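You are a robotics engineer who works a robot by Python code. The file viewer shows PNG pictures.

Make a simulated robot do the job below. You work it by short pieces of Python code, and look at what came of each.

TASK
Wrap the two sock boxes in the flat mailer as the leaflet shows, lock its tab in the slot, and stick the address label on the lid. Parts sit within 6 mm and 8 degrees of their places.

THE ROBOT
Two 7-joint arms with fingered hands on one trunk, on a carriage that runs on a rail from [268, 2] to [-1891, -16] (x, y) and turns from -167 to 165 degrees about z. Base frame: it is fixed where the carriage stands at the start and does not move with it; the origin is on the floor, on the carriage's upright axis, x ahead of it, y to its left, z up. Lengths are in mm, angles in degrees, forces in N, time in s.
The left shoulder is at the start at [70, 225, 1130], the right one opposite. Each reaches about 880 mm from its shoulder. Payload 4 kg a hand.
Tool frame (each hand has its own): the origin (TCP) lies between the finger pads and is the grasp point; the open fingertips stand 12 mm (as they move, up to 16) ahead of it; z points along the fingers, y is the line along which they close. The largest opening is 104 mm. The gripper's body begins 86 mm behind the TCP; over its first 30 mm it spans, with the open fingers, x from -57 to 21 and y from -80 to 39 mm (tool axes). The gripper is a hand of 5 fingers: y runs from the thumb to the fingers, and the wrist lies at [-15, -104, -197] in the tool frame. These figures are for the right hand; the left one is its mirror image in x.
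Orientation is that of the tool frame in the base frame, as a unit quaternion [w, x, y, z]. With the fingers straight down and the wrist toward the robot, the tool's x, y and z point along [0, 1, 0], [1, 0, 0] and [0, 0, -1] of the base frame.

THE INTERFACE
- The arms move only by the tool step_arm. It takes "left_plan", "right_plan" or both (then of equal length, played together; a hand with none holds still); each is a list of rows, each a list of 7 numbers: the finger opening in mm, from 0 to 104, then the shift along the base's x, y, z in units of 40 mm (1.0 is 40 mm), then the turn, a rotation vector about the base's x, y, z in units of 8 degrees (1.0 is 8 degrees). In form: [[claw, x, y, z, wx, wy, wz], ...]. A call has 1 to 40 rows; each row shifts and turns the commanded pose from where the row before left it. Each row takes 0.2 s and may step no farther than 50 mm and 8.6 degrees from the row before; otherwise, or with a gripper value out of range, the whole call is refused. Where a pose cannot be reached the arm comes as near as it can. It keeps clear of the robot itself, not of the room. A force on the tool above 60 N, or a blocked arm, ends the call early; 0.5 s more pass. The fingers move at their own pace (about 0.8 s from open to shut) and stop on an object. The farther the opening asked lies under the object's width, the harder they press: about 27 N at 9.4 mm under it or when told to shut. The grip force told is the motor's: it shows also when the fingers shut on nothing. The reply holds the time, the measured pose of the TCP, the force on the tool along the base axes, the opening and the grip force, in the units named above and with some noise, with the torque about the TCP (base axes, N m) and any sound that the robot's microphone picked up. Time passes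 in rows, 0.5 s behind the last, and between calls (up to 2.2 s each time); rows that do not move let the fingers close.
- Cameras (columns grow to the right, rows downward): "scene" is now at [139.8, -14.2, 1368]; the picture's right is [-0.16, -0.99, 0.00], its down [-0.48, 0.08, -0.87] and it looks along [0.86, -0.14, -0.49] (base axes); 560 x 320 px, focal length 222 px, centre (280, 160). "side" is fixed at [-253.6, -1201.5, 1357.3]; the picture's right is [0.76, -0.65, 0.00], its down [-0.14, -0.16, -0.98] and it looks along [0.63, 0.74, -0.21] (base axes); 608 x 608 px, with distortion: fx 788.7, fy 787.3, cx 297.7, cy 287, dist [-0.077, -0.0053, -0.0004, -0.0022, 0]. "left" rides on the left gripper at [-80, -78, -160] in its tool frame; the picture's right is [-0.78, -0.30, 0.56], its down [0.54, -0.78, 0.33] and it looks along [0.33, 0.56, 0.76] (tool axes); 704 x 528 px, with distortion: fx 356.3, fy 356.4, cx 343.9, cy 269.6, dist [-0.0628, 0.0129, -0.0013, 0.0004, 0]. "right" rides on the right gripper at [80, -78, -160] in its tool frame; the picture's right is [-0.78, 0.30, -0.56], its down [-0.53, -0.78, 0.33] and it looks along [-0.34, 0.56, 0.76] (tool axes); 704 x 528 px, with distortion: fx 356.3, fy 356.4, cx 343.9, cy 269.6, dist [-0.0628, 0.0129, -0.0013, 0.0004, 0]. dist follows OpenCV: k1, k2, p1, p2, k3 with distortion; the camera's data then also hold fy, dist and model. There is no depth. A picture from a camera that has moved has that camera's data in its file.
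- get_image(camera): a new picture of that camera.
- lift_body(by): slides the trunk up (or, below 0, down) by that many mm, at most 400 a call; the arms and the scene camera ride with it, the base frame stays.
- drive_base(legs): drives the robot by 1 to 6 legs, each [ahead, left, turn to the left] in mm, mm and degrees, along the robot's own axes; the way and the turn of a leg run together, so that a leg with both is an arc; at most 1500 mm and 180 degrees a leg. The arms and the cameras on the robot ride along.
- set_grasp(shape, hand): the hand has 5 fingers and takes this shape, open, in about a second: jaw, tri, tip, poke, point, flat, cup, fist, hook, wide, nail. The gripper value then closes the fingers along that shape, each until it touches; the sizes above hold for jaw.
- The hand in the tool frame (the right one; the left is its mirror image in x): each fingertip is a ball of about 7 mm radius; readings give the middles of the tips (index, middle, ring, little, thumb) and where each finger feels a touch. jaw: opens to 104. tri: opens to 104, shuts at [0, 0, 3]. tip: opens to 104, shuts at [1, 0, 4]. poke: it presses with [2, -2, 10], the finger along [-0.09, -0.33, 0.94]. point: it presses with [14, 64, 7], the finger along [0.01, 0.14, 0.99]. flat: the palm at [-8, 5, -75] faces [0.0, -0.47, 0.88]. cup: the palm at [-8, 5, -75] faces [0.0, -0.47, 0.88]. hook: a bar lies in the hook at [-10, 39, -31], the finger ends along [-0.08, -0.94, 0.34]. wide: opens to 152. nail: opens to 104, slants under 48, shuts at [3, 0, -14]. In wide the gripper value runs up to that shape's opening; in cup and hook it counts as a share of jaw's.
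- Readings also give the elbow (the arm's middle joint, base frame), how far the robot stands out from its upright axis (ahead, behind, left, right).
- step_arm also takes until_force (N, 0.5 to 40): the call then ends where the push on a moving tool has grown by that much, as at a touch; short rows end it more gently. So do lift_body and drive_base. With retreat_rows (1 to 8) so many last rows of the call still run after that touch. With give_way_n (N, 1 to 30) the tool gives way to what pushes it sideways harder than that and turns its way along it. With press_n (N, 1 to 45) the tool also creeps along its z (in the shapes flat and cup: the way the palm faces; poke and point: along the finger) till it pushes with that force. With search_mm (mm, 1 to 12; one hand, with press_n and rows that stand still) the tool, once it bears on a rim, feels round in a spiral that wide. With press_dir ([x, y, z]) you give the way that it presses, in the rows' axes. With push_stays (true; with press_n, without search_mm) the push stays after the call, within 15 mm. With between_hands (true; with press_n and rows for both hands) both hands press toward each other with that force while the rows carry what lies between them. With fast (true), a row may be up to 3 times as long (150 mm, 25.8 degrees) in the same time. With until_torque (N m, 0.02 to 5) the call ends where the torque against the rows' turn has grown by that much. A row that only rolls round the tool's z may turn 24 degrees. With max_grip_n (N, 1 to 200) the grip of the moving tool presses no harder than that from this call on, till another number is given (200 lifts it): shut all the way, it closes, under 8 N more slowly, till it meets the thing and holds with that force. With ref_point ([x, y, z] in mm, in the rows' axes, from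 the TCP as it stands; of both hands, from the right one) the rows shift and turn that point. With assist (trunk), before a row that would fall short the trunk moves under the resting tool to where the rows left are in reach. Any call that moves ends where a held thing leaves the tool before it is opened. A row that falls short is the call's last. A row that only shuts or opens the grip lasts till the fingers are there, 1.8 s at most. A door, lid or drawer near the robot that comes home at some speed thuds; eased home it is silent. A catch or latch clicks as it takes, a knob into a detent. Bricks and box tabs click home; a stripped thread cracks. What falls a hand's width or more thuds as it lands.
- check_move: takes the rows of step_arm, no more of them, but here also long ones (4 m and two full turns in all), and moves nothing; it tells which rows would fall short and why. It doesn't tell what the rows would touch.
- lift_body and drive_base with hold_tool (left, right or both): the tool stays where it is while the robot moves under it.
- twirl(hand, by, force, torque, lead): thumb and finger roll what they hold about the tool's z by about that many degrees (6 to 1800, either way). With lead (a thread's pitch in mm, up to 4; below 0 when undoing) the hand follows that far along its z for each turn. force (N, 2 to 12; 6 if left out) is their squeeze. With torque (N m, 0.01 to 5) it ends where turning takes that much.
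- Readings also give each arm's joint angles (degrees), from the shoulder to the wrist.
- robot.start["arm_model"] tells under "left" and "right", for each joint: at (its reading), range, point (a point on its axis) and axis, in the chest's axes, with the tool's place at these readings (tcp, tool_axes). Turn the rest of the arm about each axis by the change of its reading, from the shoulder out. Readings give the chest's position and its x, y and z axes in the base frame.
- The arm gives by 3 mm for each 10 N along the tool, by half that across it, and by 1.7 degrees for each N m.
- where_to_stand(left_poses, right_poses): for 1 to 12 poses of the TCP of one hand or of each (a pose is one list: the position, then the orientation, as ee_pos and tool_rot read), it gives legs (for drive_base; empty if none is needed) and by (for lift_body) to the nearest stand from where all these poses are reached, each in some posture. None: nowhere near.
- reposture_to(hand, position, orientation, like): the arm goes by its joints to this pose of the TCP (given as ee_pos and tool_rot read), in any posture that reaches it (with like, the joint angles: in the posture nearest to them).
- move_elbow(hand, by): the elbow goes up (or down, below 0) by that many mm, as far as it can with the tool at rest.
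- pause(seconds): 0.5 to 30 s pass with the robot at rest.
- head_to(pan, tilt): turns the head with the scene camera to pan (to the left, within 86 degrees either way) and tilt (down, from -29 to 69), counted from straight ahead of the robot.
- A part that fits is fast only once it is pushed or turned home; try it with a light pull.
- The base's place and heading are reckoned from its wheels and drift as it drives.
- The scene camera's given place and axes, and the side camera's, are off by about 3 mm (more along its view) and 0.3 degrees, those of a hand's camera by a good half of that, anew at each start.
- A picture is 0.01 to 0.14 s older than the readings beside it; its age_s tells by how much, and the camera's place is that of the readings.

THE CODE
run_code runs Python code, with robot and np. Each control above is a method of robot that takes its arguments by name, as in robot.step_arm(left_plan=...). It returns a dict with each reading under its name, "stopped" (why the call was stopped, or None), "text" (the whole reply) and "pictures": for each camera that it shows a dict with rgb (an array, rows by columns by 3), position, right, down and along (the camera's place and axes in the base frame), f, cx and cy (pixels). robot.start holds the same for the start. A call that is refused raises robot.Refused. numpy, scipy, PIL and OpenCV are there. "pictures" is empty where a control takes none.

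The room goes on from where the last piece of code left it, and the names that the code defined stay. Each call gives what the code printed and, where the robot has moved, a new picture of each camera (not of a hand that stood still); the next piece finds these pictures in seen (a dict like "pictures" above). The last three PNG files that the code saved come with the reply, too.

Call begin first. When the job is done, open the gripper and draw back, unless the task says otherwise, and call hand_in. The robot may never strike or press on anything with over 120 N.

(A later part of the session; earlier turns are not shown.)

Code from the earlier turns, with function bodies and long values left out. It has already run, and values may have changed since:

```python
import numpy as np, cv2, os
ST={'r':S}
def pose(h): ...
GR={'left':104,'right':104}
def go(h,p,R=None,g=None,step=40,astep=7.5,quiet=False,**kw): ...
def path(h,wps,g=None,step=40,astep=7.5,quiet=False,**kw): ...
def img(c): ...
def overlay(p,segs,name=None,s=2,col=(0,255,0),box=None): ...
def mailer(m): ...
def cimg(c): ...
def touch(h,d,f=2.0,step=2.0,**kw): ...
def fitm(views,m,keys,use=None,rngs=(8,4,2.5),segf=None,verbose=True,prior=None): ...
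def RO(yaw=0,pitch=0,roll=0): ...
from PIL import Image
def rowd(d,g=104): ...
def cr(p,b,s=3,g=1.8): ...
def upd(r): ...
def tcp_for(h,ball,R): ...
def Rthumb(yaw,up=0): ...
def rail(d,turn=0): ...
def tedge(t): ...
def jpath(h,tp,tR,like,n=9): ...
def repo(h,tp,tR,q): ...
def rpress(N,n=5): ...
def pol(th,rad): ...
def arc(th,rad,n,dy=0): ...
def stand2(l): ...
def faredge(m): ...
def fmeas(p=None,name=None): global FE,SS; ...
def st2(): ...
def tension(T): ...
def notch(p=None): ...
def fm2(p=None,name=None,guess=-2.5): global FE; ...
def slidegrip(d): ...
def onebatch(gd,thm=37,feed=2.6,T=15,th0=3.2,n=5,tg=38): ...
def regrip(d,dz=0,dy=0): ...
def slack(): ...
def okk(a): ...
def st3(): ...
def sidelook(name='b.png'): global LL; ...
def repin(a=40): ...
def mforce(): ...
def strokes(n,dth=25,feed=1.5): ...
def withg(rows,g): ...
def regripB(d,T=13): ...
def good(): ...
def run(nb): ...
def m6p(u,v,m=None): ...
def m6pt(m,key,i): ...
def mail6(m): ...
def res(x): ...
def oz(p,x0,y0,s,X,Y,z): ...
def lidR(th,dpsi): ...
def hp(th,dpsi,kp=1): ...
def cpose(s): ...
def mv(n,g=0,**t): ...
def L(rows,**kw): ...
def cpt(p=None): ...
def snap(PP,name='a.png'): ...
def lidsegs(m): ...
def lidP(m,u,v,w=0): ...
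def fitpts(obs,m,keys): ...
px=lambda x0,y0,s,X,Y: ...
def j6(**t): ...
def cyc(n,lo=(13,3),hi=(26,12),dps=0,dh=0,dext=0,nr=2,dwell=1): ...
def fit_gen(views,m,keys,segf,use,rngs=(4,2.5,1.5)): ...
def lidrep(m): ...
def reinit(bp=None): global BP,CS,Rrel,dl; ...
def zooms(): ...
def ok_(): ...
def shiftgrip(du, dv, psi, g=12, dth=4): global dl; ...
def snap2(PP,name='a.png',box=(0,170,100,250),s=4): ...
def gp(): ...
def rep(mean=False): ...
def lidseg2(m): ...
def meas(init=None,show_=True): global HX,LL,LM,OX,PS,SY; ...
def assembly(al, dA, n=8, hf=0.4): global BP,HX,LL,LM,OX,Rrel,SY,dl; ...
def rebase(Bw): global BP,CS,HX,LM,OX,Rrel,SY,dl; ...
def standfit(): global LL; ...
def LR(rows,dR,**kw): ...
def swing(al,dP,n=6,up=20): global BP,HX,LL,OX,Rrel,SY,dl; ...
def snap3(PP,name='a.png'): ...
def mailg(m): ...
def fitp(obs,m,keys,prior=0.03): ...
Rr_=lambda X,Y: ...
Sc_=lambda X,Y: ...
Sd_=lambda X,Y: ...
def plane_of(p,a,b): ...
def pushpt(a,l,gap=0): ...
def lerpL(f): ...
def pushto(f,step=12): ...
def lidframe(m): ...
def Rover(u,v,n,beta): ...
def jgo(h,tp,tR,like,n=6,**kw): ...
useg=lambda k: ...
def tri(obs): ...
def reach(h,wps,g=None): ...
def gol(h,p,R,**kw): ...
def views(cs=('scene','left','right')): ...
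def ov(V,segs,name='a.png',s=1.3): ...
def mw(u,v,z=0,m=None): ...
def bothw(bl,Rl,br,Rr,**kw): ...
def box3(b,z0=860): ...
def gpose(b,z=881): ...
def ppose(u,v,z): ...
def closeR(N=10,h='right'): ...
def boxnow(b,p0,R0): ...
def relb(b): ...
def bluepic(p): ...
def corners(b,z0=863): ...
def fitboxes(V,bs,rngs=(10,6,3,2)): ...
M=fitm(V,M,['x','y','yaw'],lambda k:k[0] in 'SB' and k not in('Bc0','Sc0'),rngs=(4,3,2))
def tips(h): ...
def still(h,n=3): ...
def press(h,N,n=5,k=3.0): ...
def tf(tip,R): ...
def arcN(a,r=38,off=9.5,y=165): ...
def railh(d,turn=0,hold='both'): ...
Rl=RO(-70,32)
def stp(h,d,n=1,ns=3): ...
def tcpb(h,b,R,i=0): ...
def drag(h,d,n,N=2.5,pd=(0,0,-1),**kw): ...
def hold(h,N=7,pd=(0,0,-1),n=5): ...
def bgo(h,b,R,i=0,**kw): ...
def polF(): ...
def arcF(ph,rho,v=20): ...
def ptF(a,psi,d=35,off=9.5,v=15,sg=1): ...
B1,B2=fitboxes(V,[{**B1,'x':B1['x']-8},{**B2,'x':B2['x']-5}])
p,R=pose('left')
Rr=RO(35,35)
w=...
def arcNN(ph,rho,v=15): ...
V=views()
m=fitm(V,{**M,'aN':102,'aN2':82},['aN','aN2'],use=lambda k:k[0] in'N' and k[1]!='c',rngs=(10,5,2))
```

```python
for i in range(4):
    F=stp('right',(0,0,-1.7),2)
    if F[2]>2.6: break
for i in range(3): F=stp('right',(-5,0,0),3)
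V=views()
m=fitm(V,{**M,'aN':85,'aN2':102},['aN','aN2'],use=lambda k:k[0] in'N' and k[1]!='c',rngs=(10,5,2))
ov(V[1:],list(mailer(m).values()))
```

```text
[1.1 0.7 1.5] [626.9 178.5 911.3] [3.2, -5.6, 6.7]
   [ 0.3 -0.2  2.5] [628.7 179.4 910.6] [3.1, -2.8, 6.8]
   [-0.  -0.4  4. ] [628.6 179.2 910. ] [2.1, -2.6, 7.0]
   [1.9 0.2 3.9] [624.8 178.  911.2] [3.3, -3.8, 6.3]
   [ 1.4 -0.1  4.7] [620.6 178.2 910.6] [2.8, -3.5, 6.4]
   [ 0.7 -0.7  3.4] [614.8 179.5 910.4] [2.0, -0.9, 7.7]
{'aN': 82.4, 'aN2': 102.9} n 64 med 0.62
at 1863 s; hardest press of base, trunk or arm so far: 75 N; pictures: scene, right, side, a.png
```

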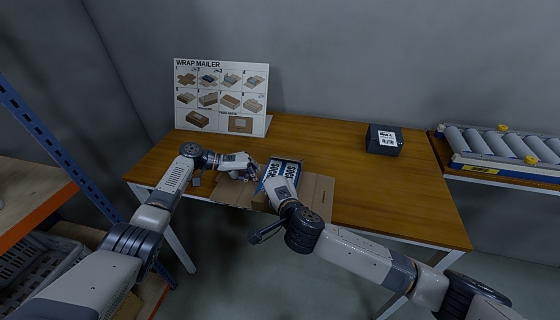

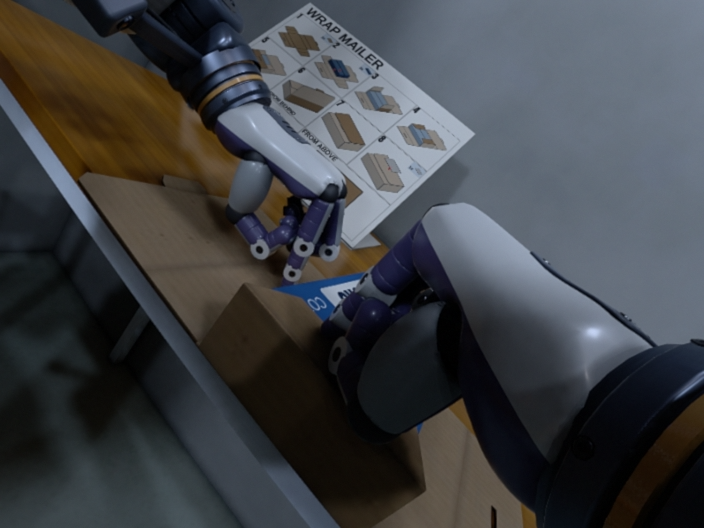

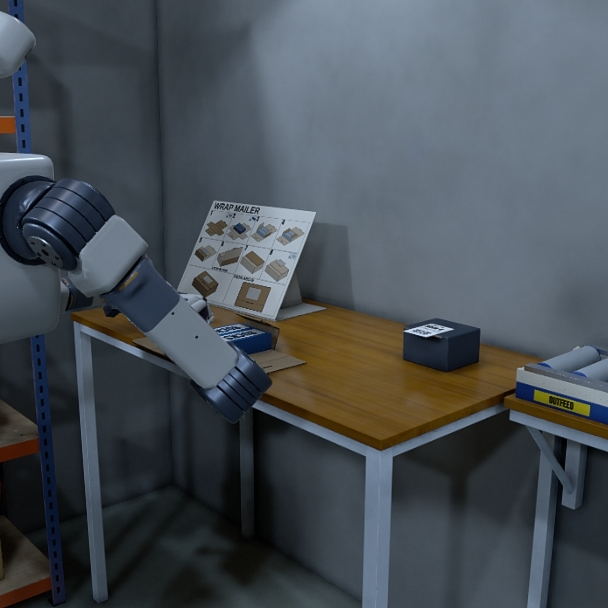

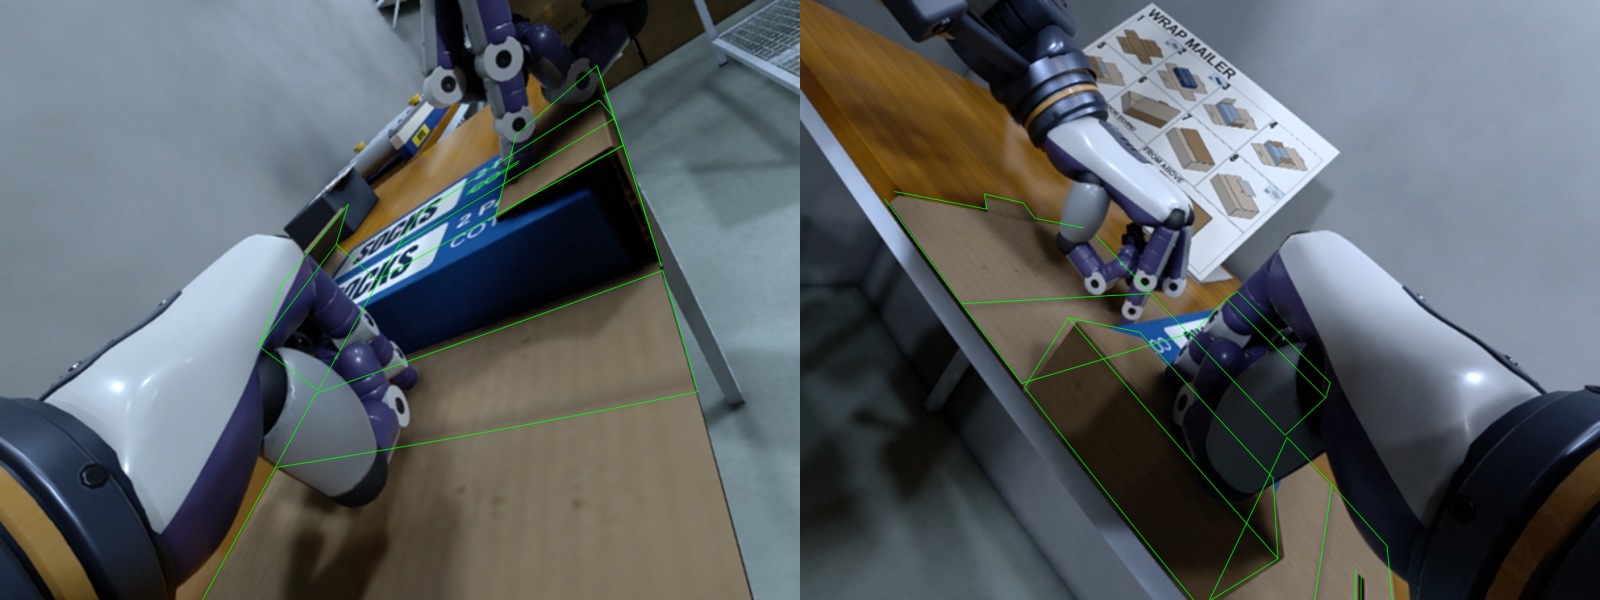

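```python
bgo('right',mw(-88,15,75),Rr,step=4); bgo('right',mw(-110,10,115),Rr,step=8)
Rr2=RO(50,15); gol('right',mw(-40,-150,140),Rr2,quiet=True); still('right',3)
V=views(); ps=img('side')
m=fitm(V,M,['x','y','yaw'],use=lambda k:k[0] in'SBs' and k[1]!='c')
m=fitm(V,{**m,'aN':72,'aN2':76},['aF','aF2','aN','aN2'],use=lambda k:k[0] in'FN' and k[1]!='c',rngs=(8,4,2)); M.update(m)
B1,B2=fitboxes(V,[{**B1,'x':B1['x']+4},{**B2,'x':B2['x']+4}])
ov(V,list(mailer(m).values())); Image.fromarray(cr(ps,(140,280,310,390),8,1.4)).save('b.png')
```

```text
None [ 0.1 -0.1 -0.1] [597.1 177.8 933. ] [[2.0, -0.9, 7.7], None, None, None, None]
   None [-0.2  0.3  0.3] [574.6 173.6 974.6] [[2.0, -0.9, 7.7], None, None, None, None]
{'x': 685.8, 'y': 162.4, 'yaw': 0.1} n 328 med 0.83
{'aF': 79.6, 'aF2': 72.1, 'aN': 76.1, 'aN2': 77.4} n 202 med 0.53
  n 224 med 0.5
  on base u 0.1 v 30.9 yaw 1.4
  on base u -0.2 v -24.8 yaw -0.2
at 1871 s; hardest press of base, trunk or arm so far: 75 N; pictures: scene, right, side, a.png, b.png
```

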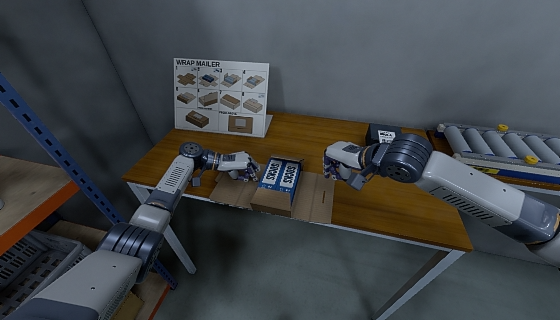

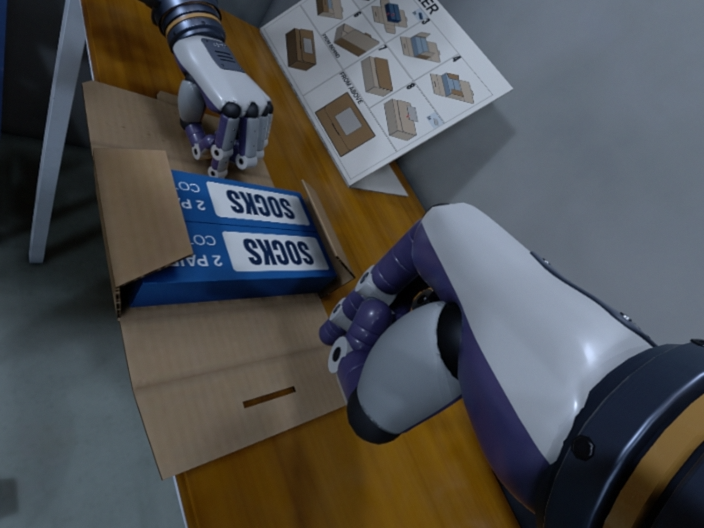

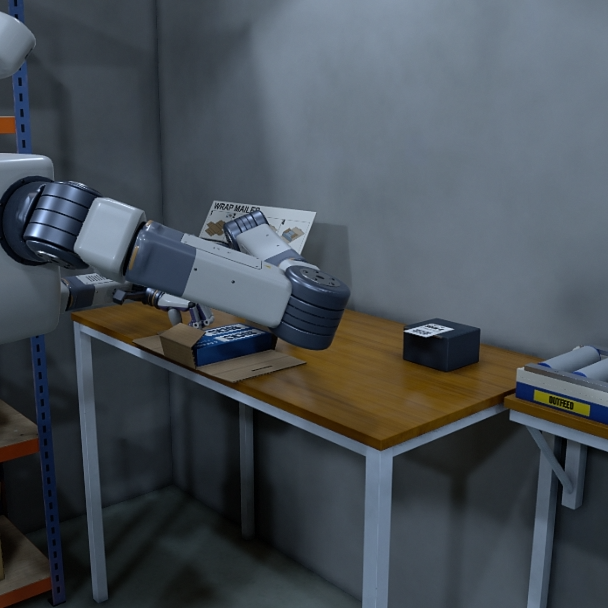

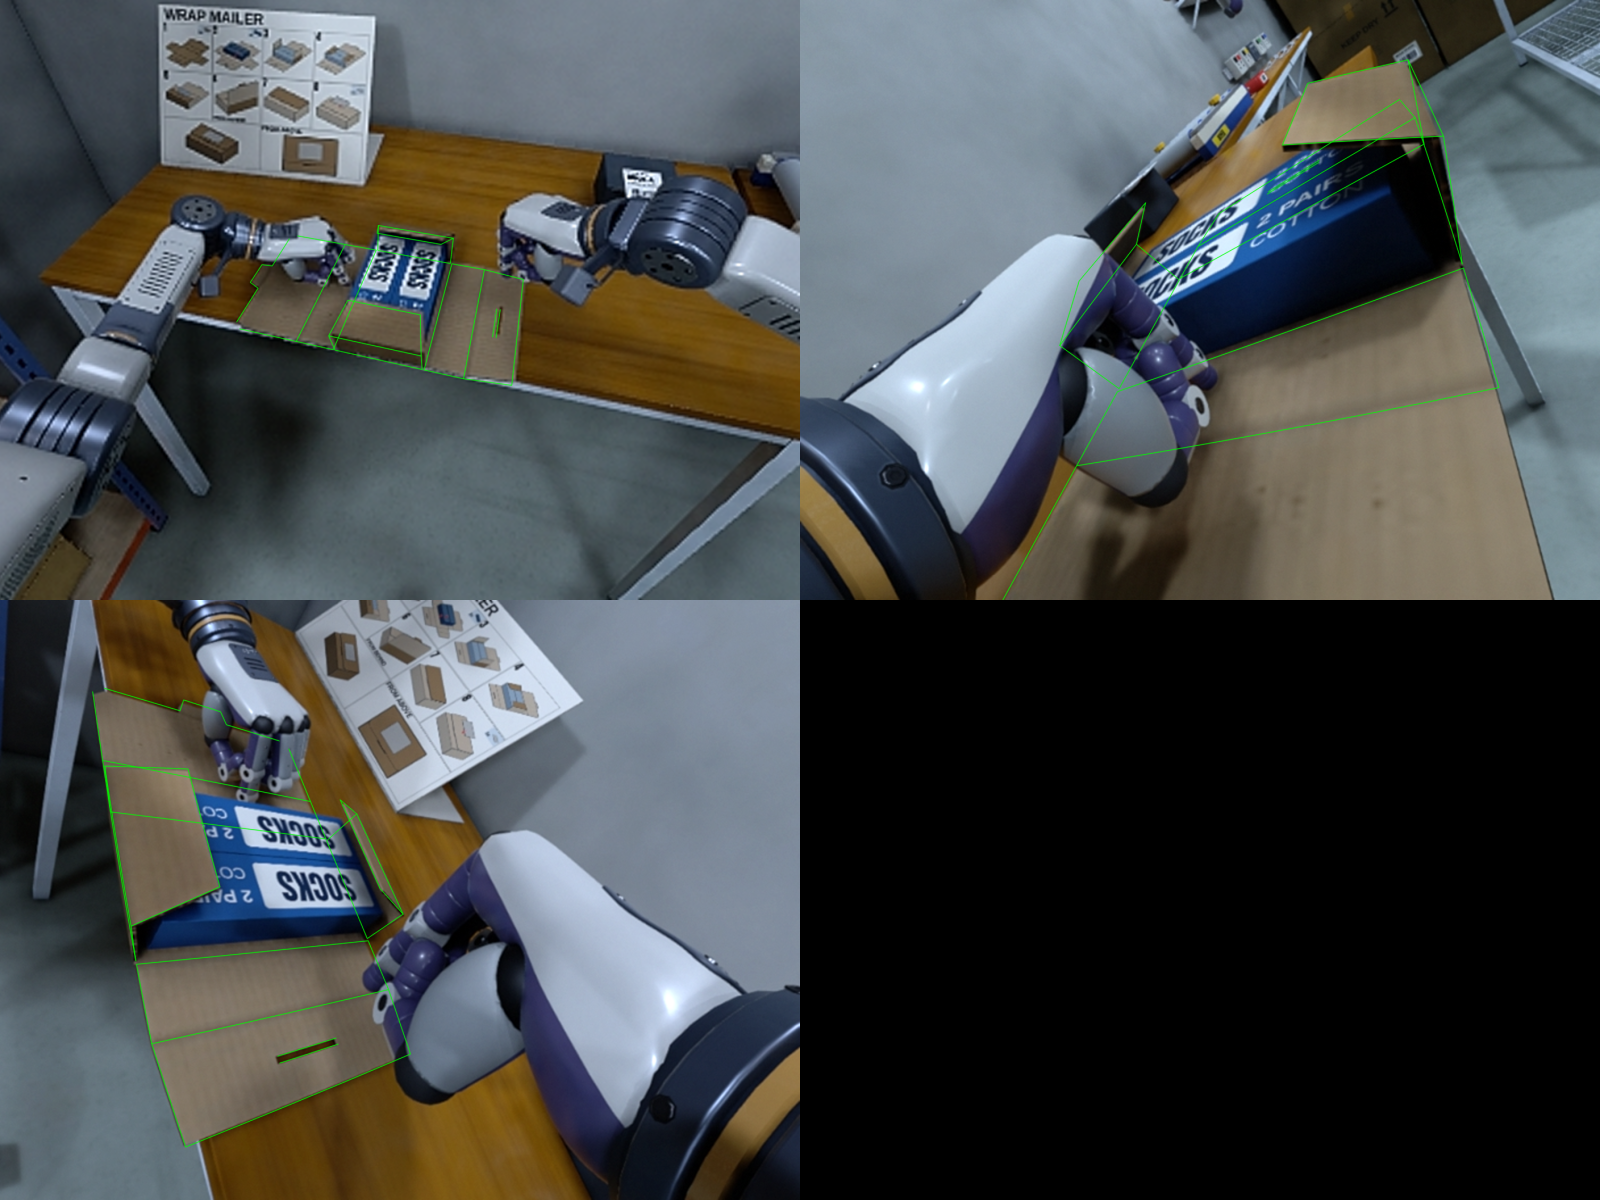

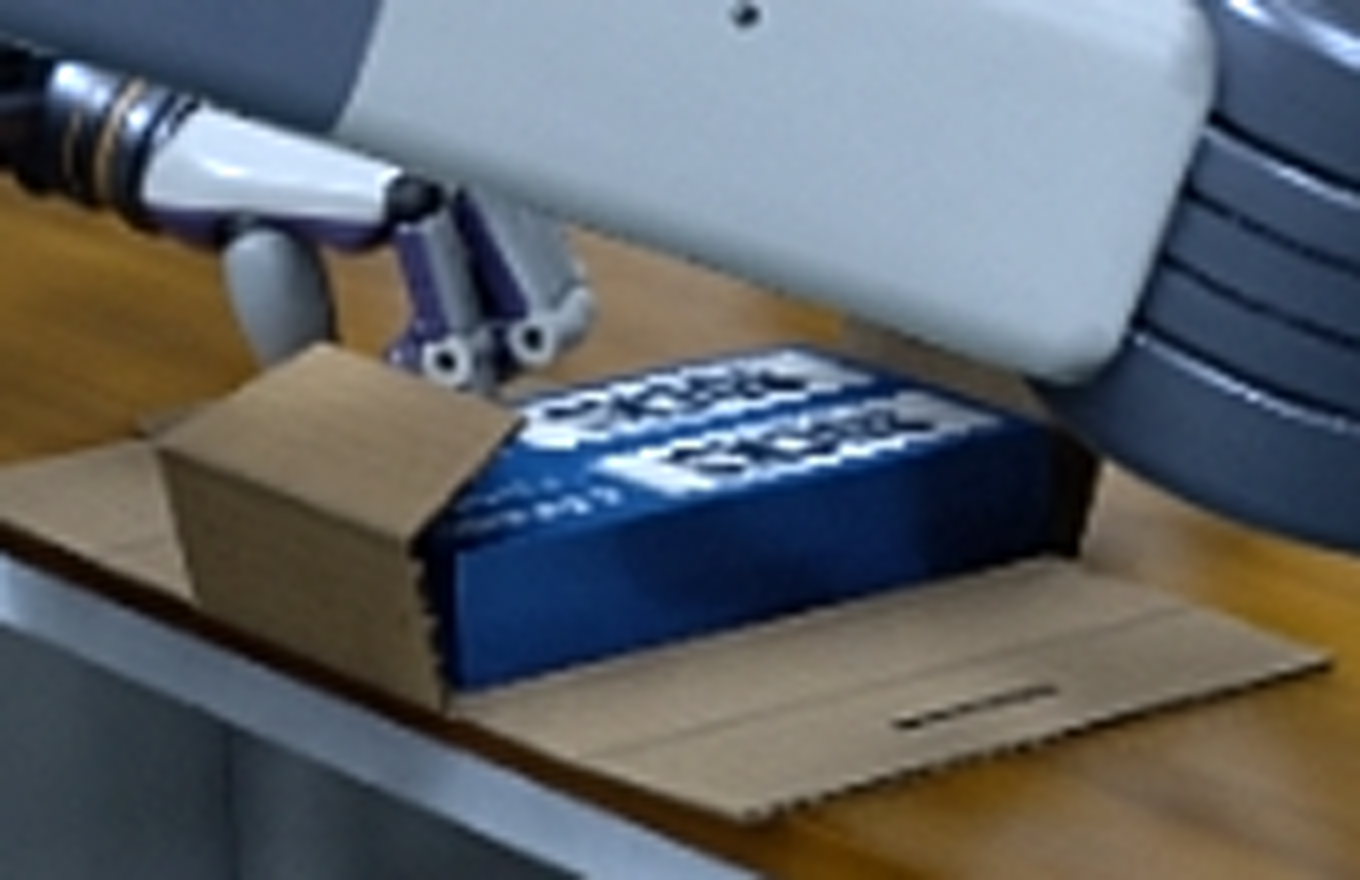

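```python
p,R=pose('left'); go('left',p+[0,15,110],R,quiet=True)
Rl=RO(-8,0)
gol('left',mw(0,60,170),Rl); print(ST['r']['left_joint angles'])
r=upd(robot.set_grasp(shape='wide',hand='left')); GR['left']=152; still('left',3)
print(ST['r']['left_fingertips'],ST['r']['left_finger_gap'])
GR['left']=140; still('left',4); print(ST['r']['left_fingertips'],ST['r']['left_finger_gap']); print(tips('left'))
V=views()
m=fitm(V,M,['x','y','yaw'],use=lambda k:k[0] in'SBs' and k[1]!='c')
ov(V,list(mailer(m).values()))
```

```text
t=1874.4 stopped=None
  left p=[686.4, 221.8, 1032.7] q=[0.007, 0.755, 0.656, 0.001] F=[-0.4, 0.2, -0.4] T=[0.01, -0.01, 0.01] gap=0.0 gf=0.0
[55.7, 19.5, -36.9, 93.8, 37.1, -90.9, 21.6]
[[-6.6, 83.8, -14.8], [10.8, 82.4, -12.9], [27.0, 82.6, -16.0], [45.8, 77.3, -37.5], [-0.1, -84.0, -15.4]] 152.1
[[-5.6, 76.0, -8.8], [11.4, 77.2, -7.1], [27.7, 77.5, -12.0], [43.5, 73.9, -32.1], [-0.4, -76.8, -8.4]] 141.0
[[ 760.6  205.7 1042.2]
 [ 764.3  222.3 1040.4]
 [ 766.8  238.5 1045.2]
 [ 765.3  254.8 1065.2]
 [ 610.2  232.6 1040.2]]
{'x': 686.7, 'y': 161.4, 'yaw': 0.2} n 386 med 0.75
at 1878 s; hardest press of base, trunk or arm so far: 75 N; pictures: scene, left, side, a.png
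```

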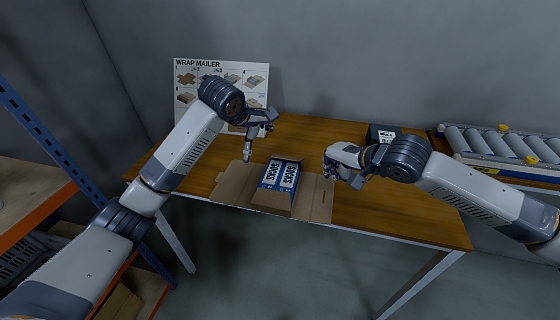

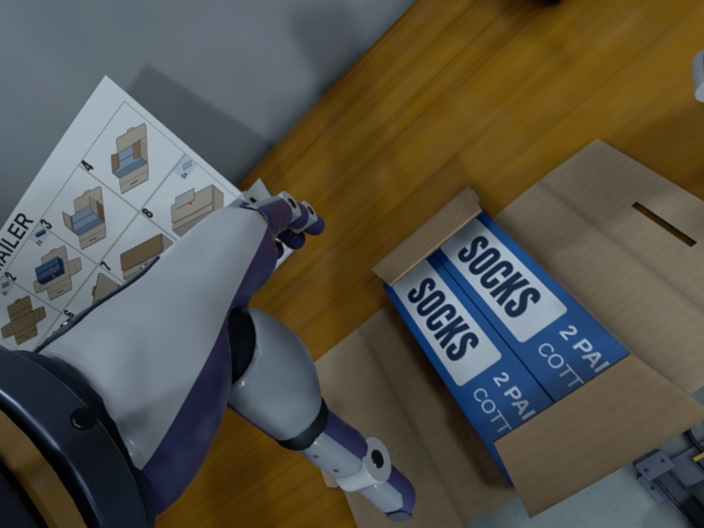

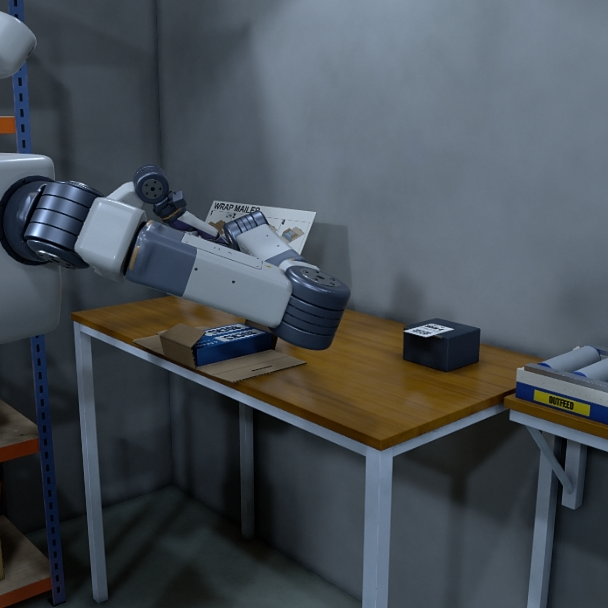

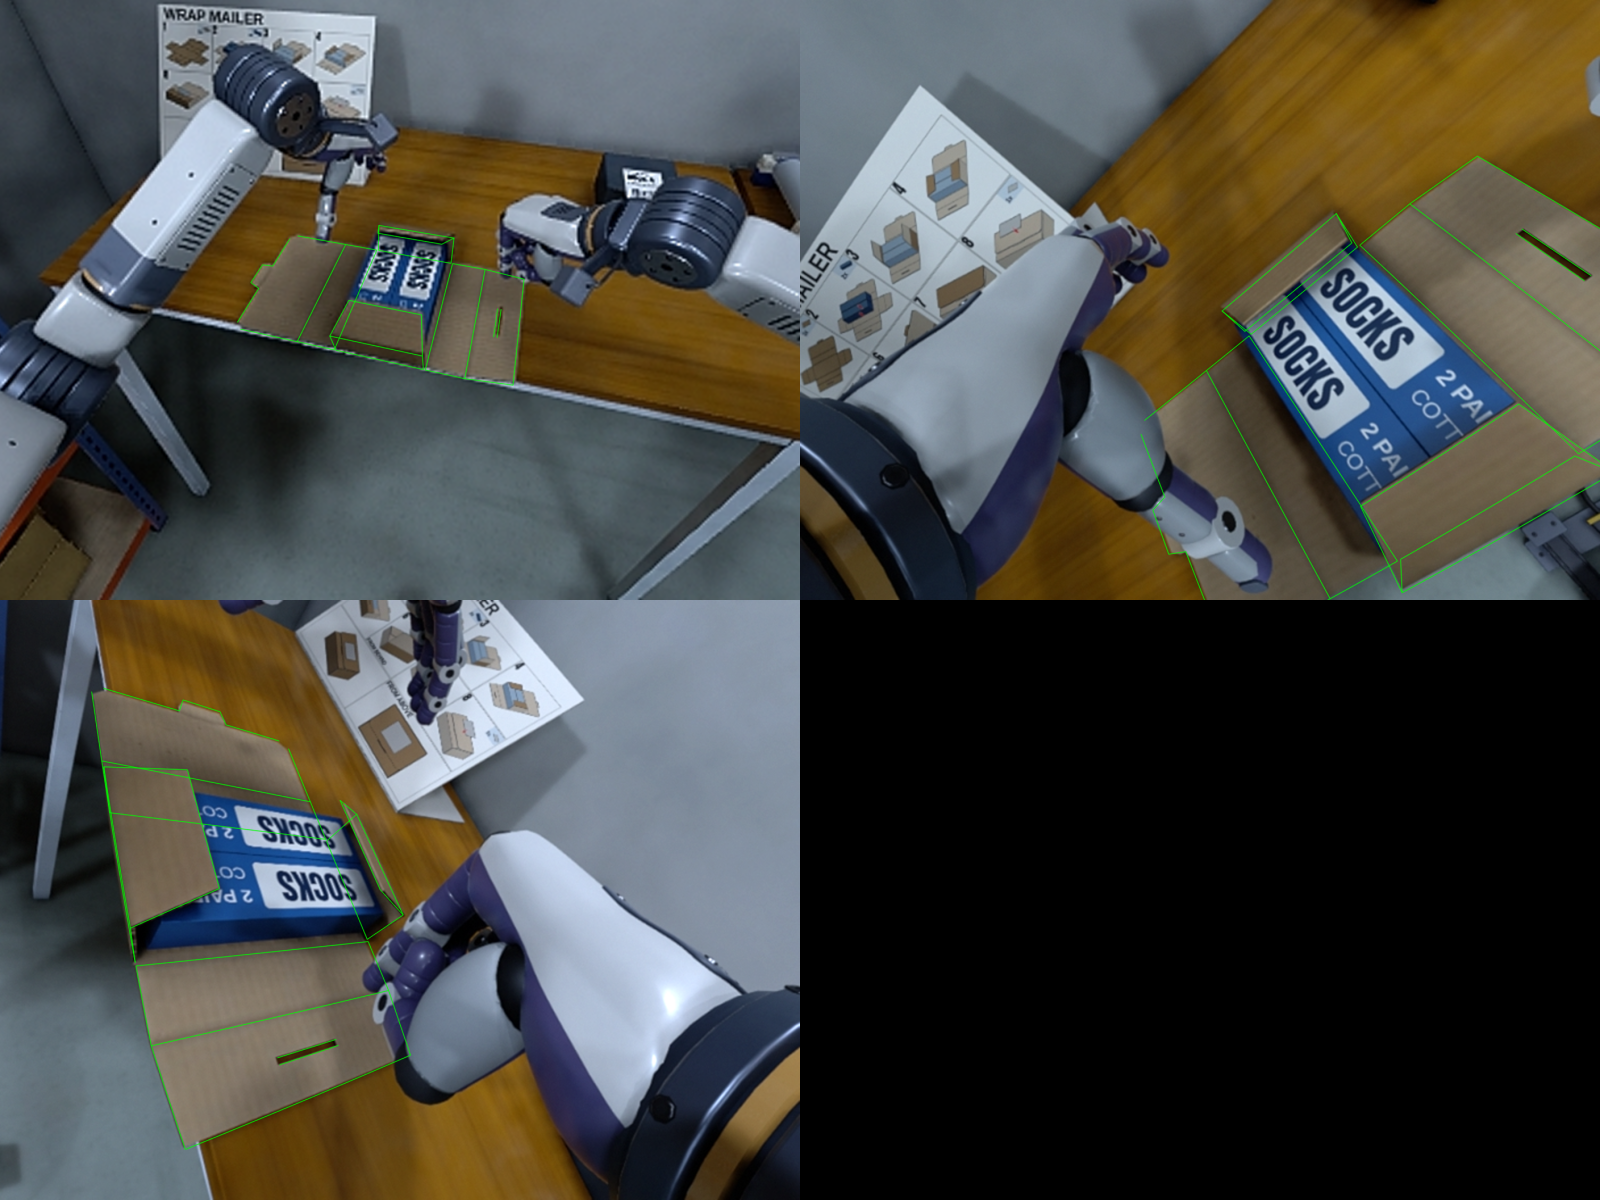

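```python
M.update(m)
Rl=RO(0,0); GR['left']=152
gol('left',mw(-1,29,85),Rl,quiet=True); print(still('left',3),tips('left')-mw(0,0,0))
p,_=pose('left'); tgt=mw(-1,29,62)
go('left',tgt,Rl,step=4,quiet=True); print(still('left',3),tips('left')[[0,1,4]]-mw(0,0,0))
for g in(144,136,128):
    GR['left']=g; still('left',2); print(g,still('left',3),tips('left')[[0,1,4]]-mw(0,0,0),ST['r'].get('left_touch'))
V=views(); ps=img('side')
m=fitm(V,{**M,'aN':85,'aN2':85,'aF':86,'aF2':85},['aF','aF2','aN','aN2'],use=lambda k:k[0] in'FN' and k[1]!='c',rngs=(8,4,2))
ov(V,list(mailer(m).values()))
```

```text
[-0.2  0.2  0.2] [[ 82.8  21.3  97.4]
 [ 82.2  38.4  95.9]
 [ 83.4  54.5 100.2]
 [ 77.   73.1 122.2]
 [-83.   27.4  98.9]]
[ 0.1 -0.  -0.1] [[ 81.9  24.8  76.9]
 [ 81.3  41.9  75.5]
 [-83.9  31.2  77. ]]
144 [0.3 0.1 0.1] [[ 77.4  24.5  73.6]
 [ 78.5  40.8  73.6]
 [-80.5  30.3  74.7]] [None, None, None, None, [-0.6, -68.5, 1.7]]
136 [-0.1  0.1  0.5] [[ 73.4  24.7  70.6]
 [ 73.9  41.5  69.2]
 [-75.4  30.1  69.5]] [None, None, None, None, [-1.0, -65.2, 3.9]]
128 [-0.1  0.1  1. ] [[ 69.1  24.5  67.7]
 [ 68.8  41.4  66.9]
 [-71.   30.6  67.5]] [None, [9.0, 71.2, 4.0], None, None, [0.5, -68.7, 0.7]]
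{'aF': 85.9, 'aF2': 81.8, 'aN': 81.2, 'aN2': 87.7} n 186 med 0.49
at 1889 s; hardest press of base, trunk or arm so far: 75 N; pictures: scene, left, side, a.png
```

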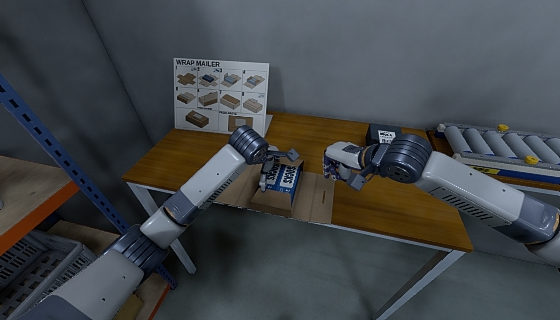

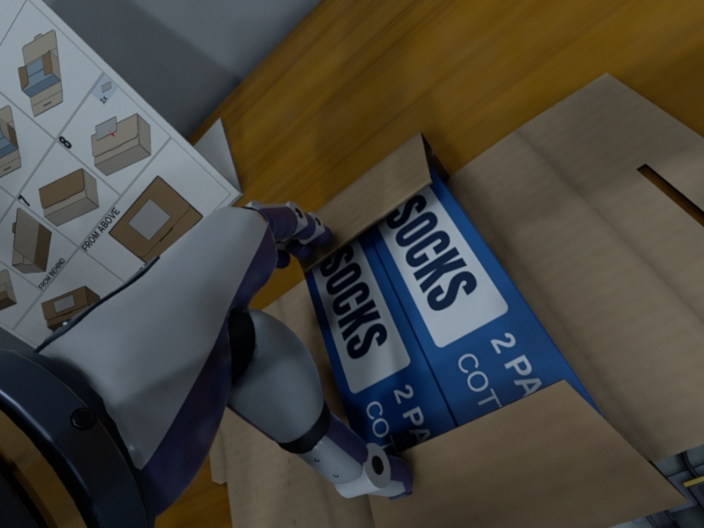

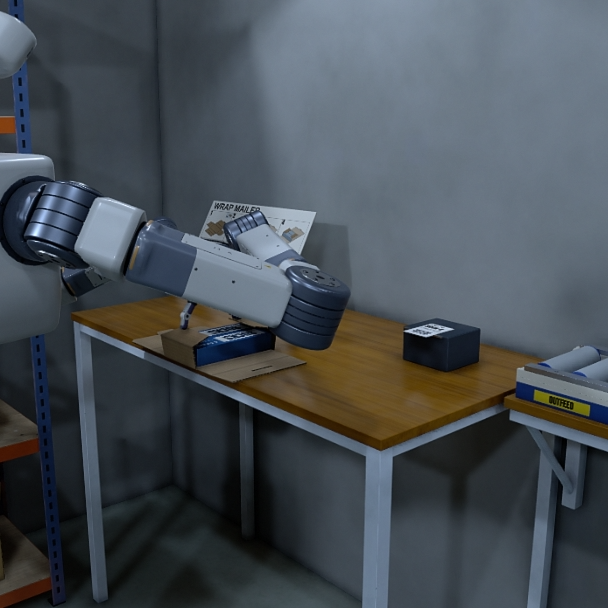

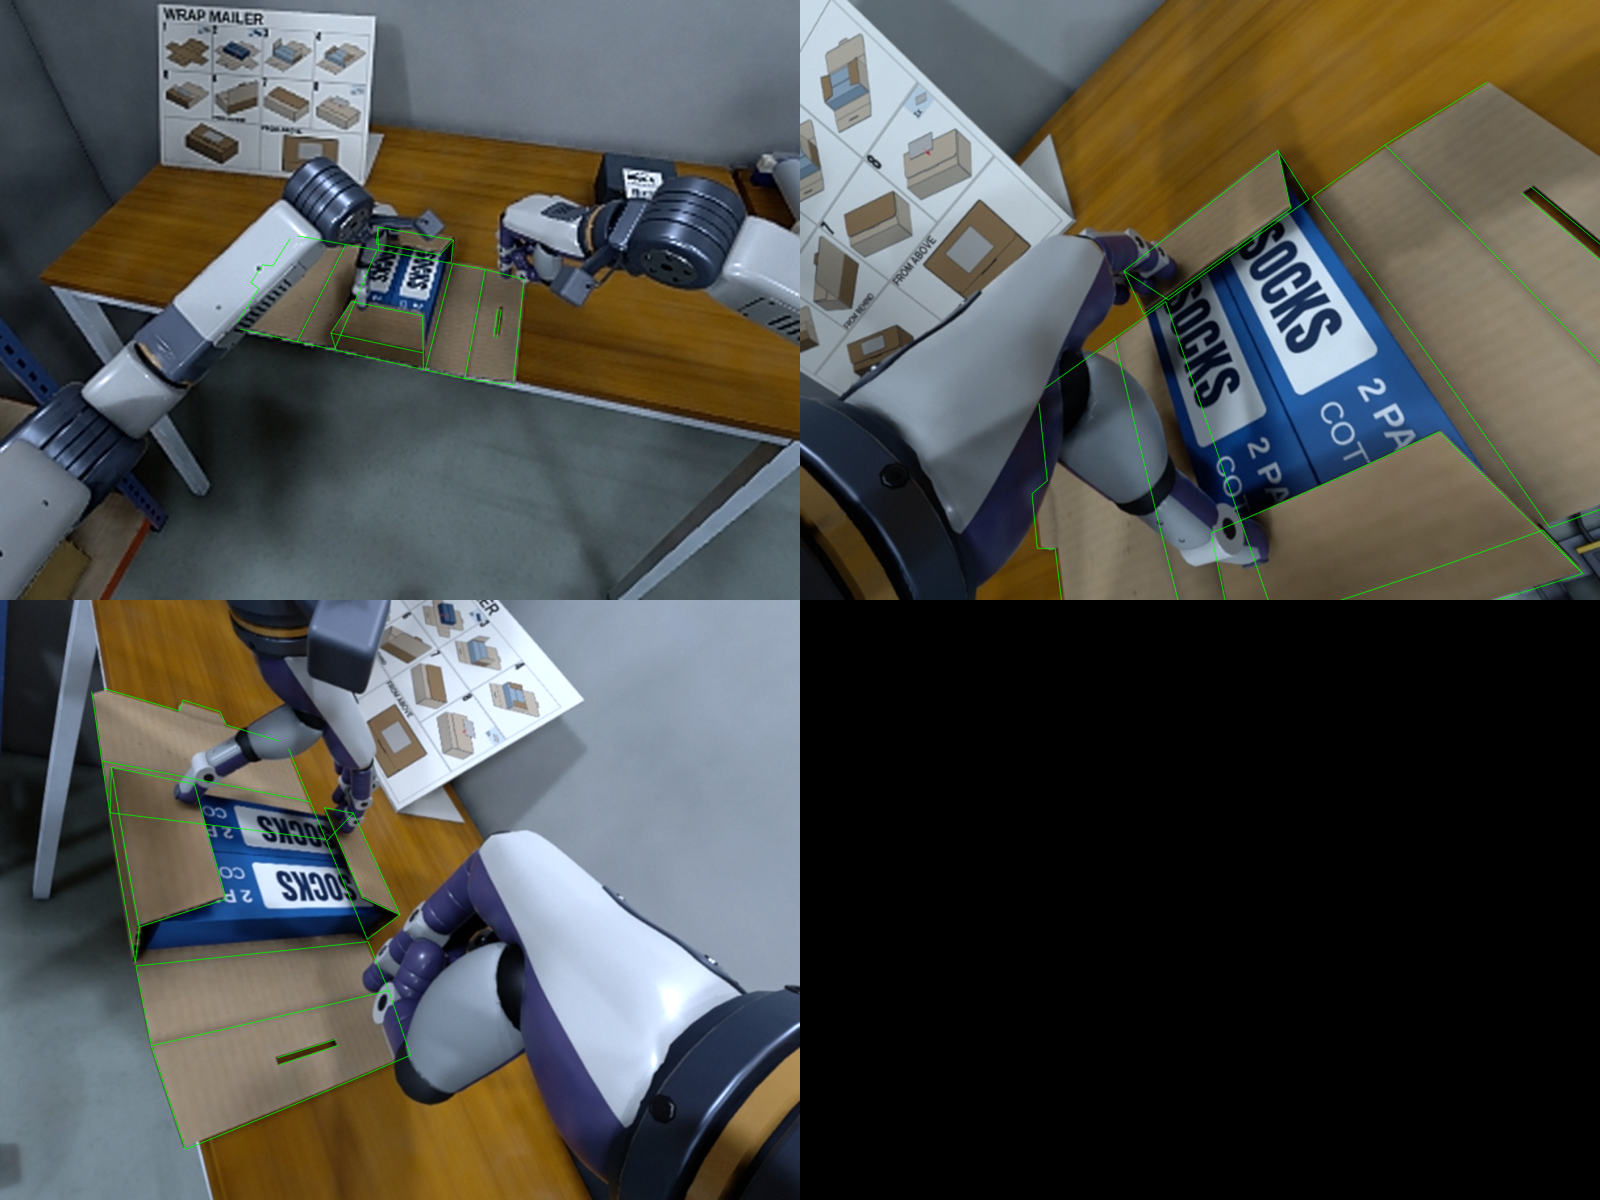

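```python
GR['left']=122
upd(robot.step_arm(left_plan=[rowd((0.7,0,-2.5),122)]*3)); print(still('left',3),tips('left')[[0,1,4]]-mw(0,0,0))
hold('left',9,n=10); print(tips('left')[[0,1,4]]-mw(0,0,0),ST['r'].get('left_touch'),ST['r']['left_wrist_torque'])
V=views()
m=fitm(V,{**M,'aN':88,'aN2':97,'aF':92,'aF2':93},['aF','aF2','aN','aN2'],use=lambda k:k[0] in'FN' and k[1]!='c',rngs=(8,4,2)); M.update(m)
ov(V[1:],list(mailer(m).values()))
# right hand flat
p,R=pose('right'); gol('right',p+[-20,-120,0],RO(40,20),quiet=True)
r=upd(robot.set_grasp(shape='flat',hand='right')); still('right',4); print(ST['r']['right_fingertips'],ST['r']['left_wrist_force'])
```

```text
[0.3 0.  2.2] [[ 68.5  24.2  58.7]
 [ 68.6  41.5  57.5]
 [-66.4  29.7  59.2]]
  hold left None [0.1, 0.5, 8.4] [755.1 185.8 913.9]
[[ 68.4  24.4  53.9]
 [ 67.8  41.6  53.1]
 [-67.   29.4  51.4]] [None, [9.2, 71.0, 6.3], None, None, [-2.6, -73.0, 4.7]] [0.02, -0.32, 0.01]
{'aF': 86.4, 'aF2': 101.1, 'aN': 81.1, 'aN2': 99.4} n 195 med 0.5
[[11.5, 96.0, -25.1], [-11.5, 106.3, -20.4], [-32.7, 96.8, -24.2], [-55.0, 74.7, -35.8], [40.5, 57.0, -47.4]] [-0.3, 1.7, 8.4]
at 1897 s; hardest press of base, trunk or arm so far: 75 N; pictures: scene, right, left, side, a.png
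```

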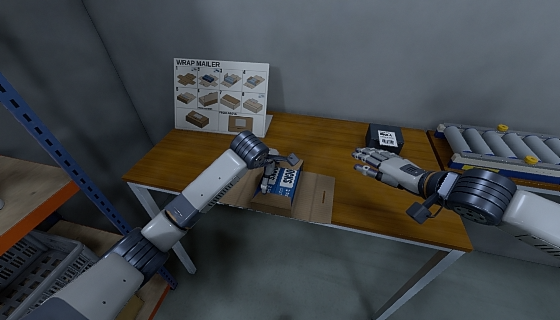

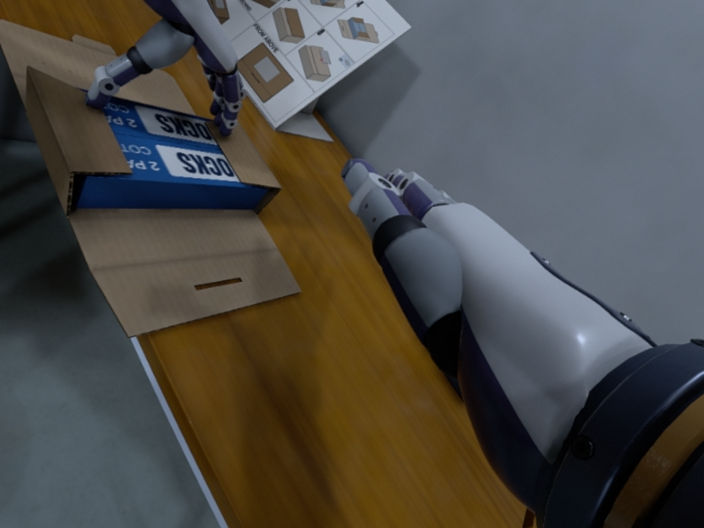

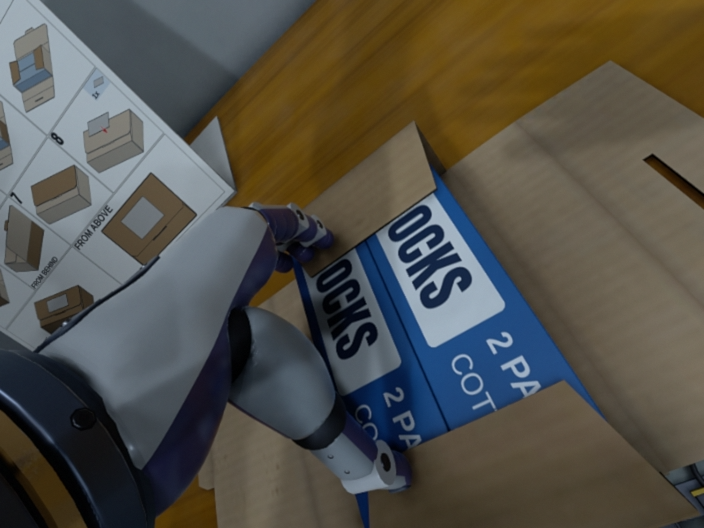

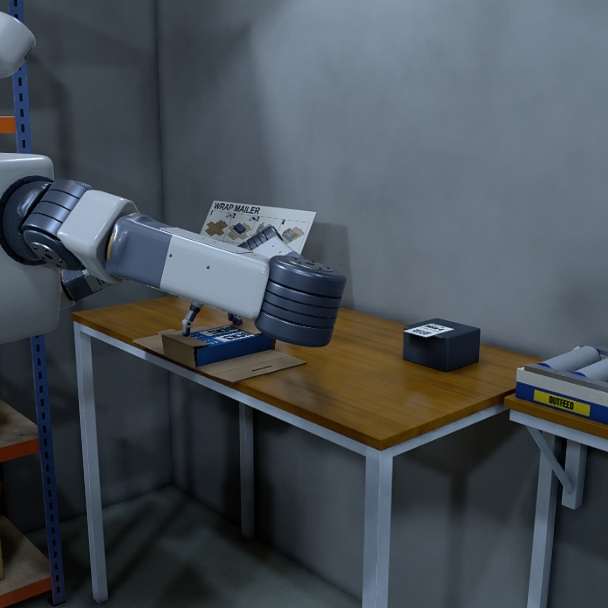

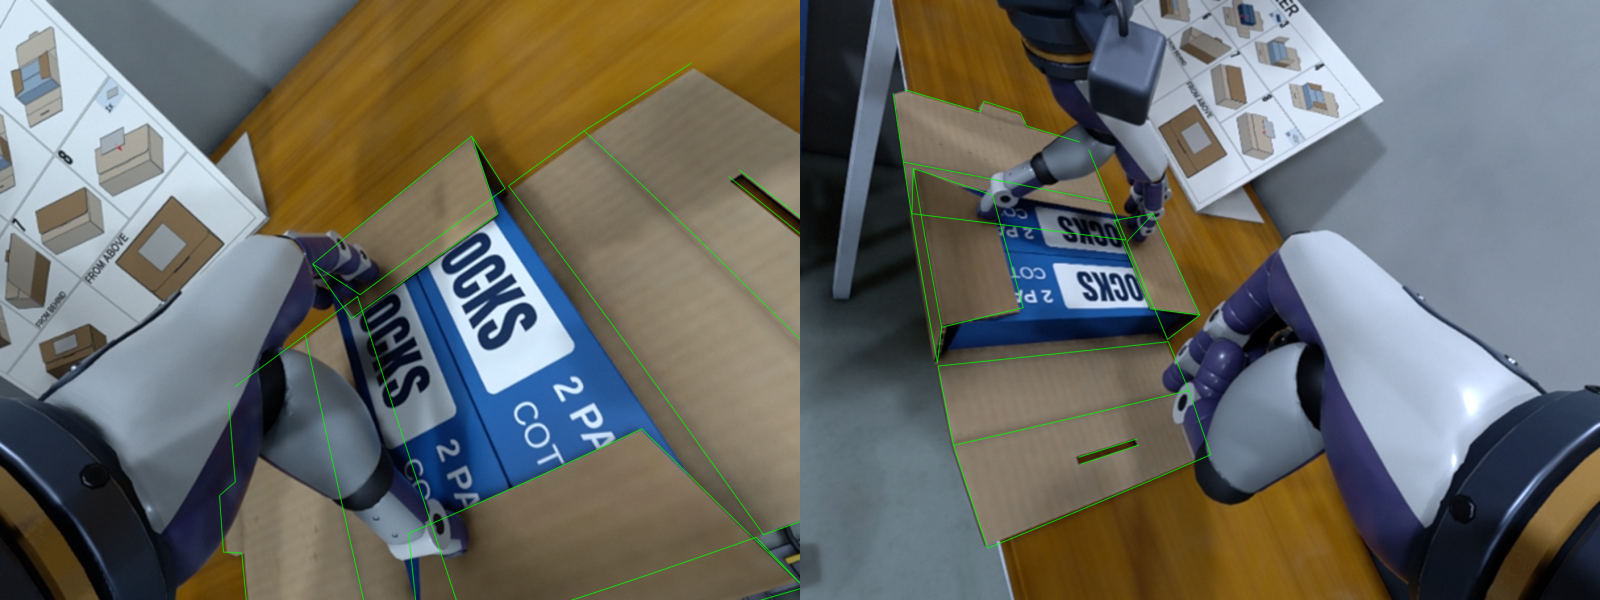

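```python
p=cimg('right')
segs=[((x,-300,860),(x,400,860)) for x in(599,)]+list(mailer(M).values())
Image.fromarray(np.hstack([overlay(p,segs,s=4,box=(40,180,260,440)),cr(p,(40,180,260,440),4,1.6)])).save('a.png')
```

```text
at 1897 s; hardest press of base, trunk or arm so far: 75 N; pictures: a.png
```

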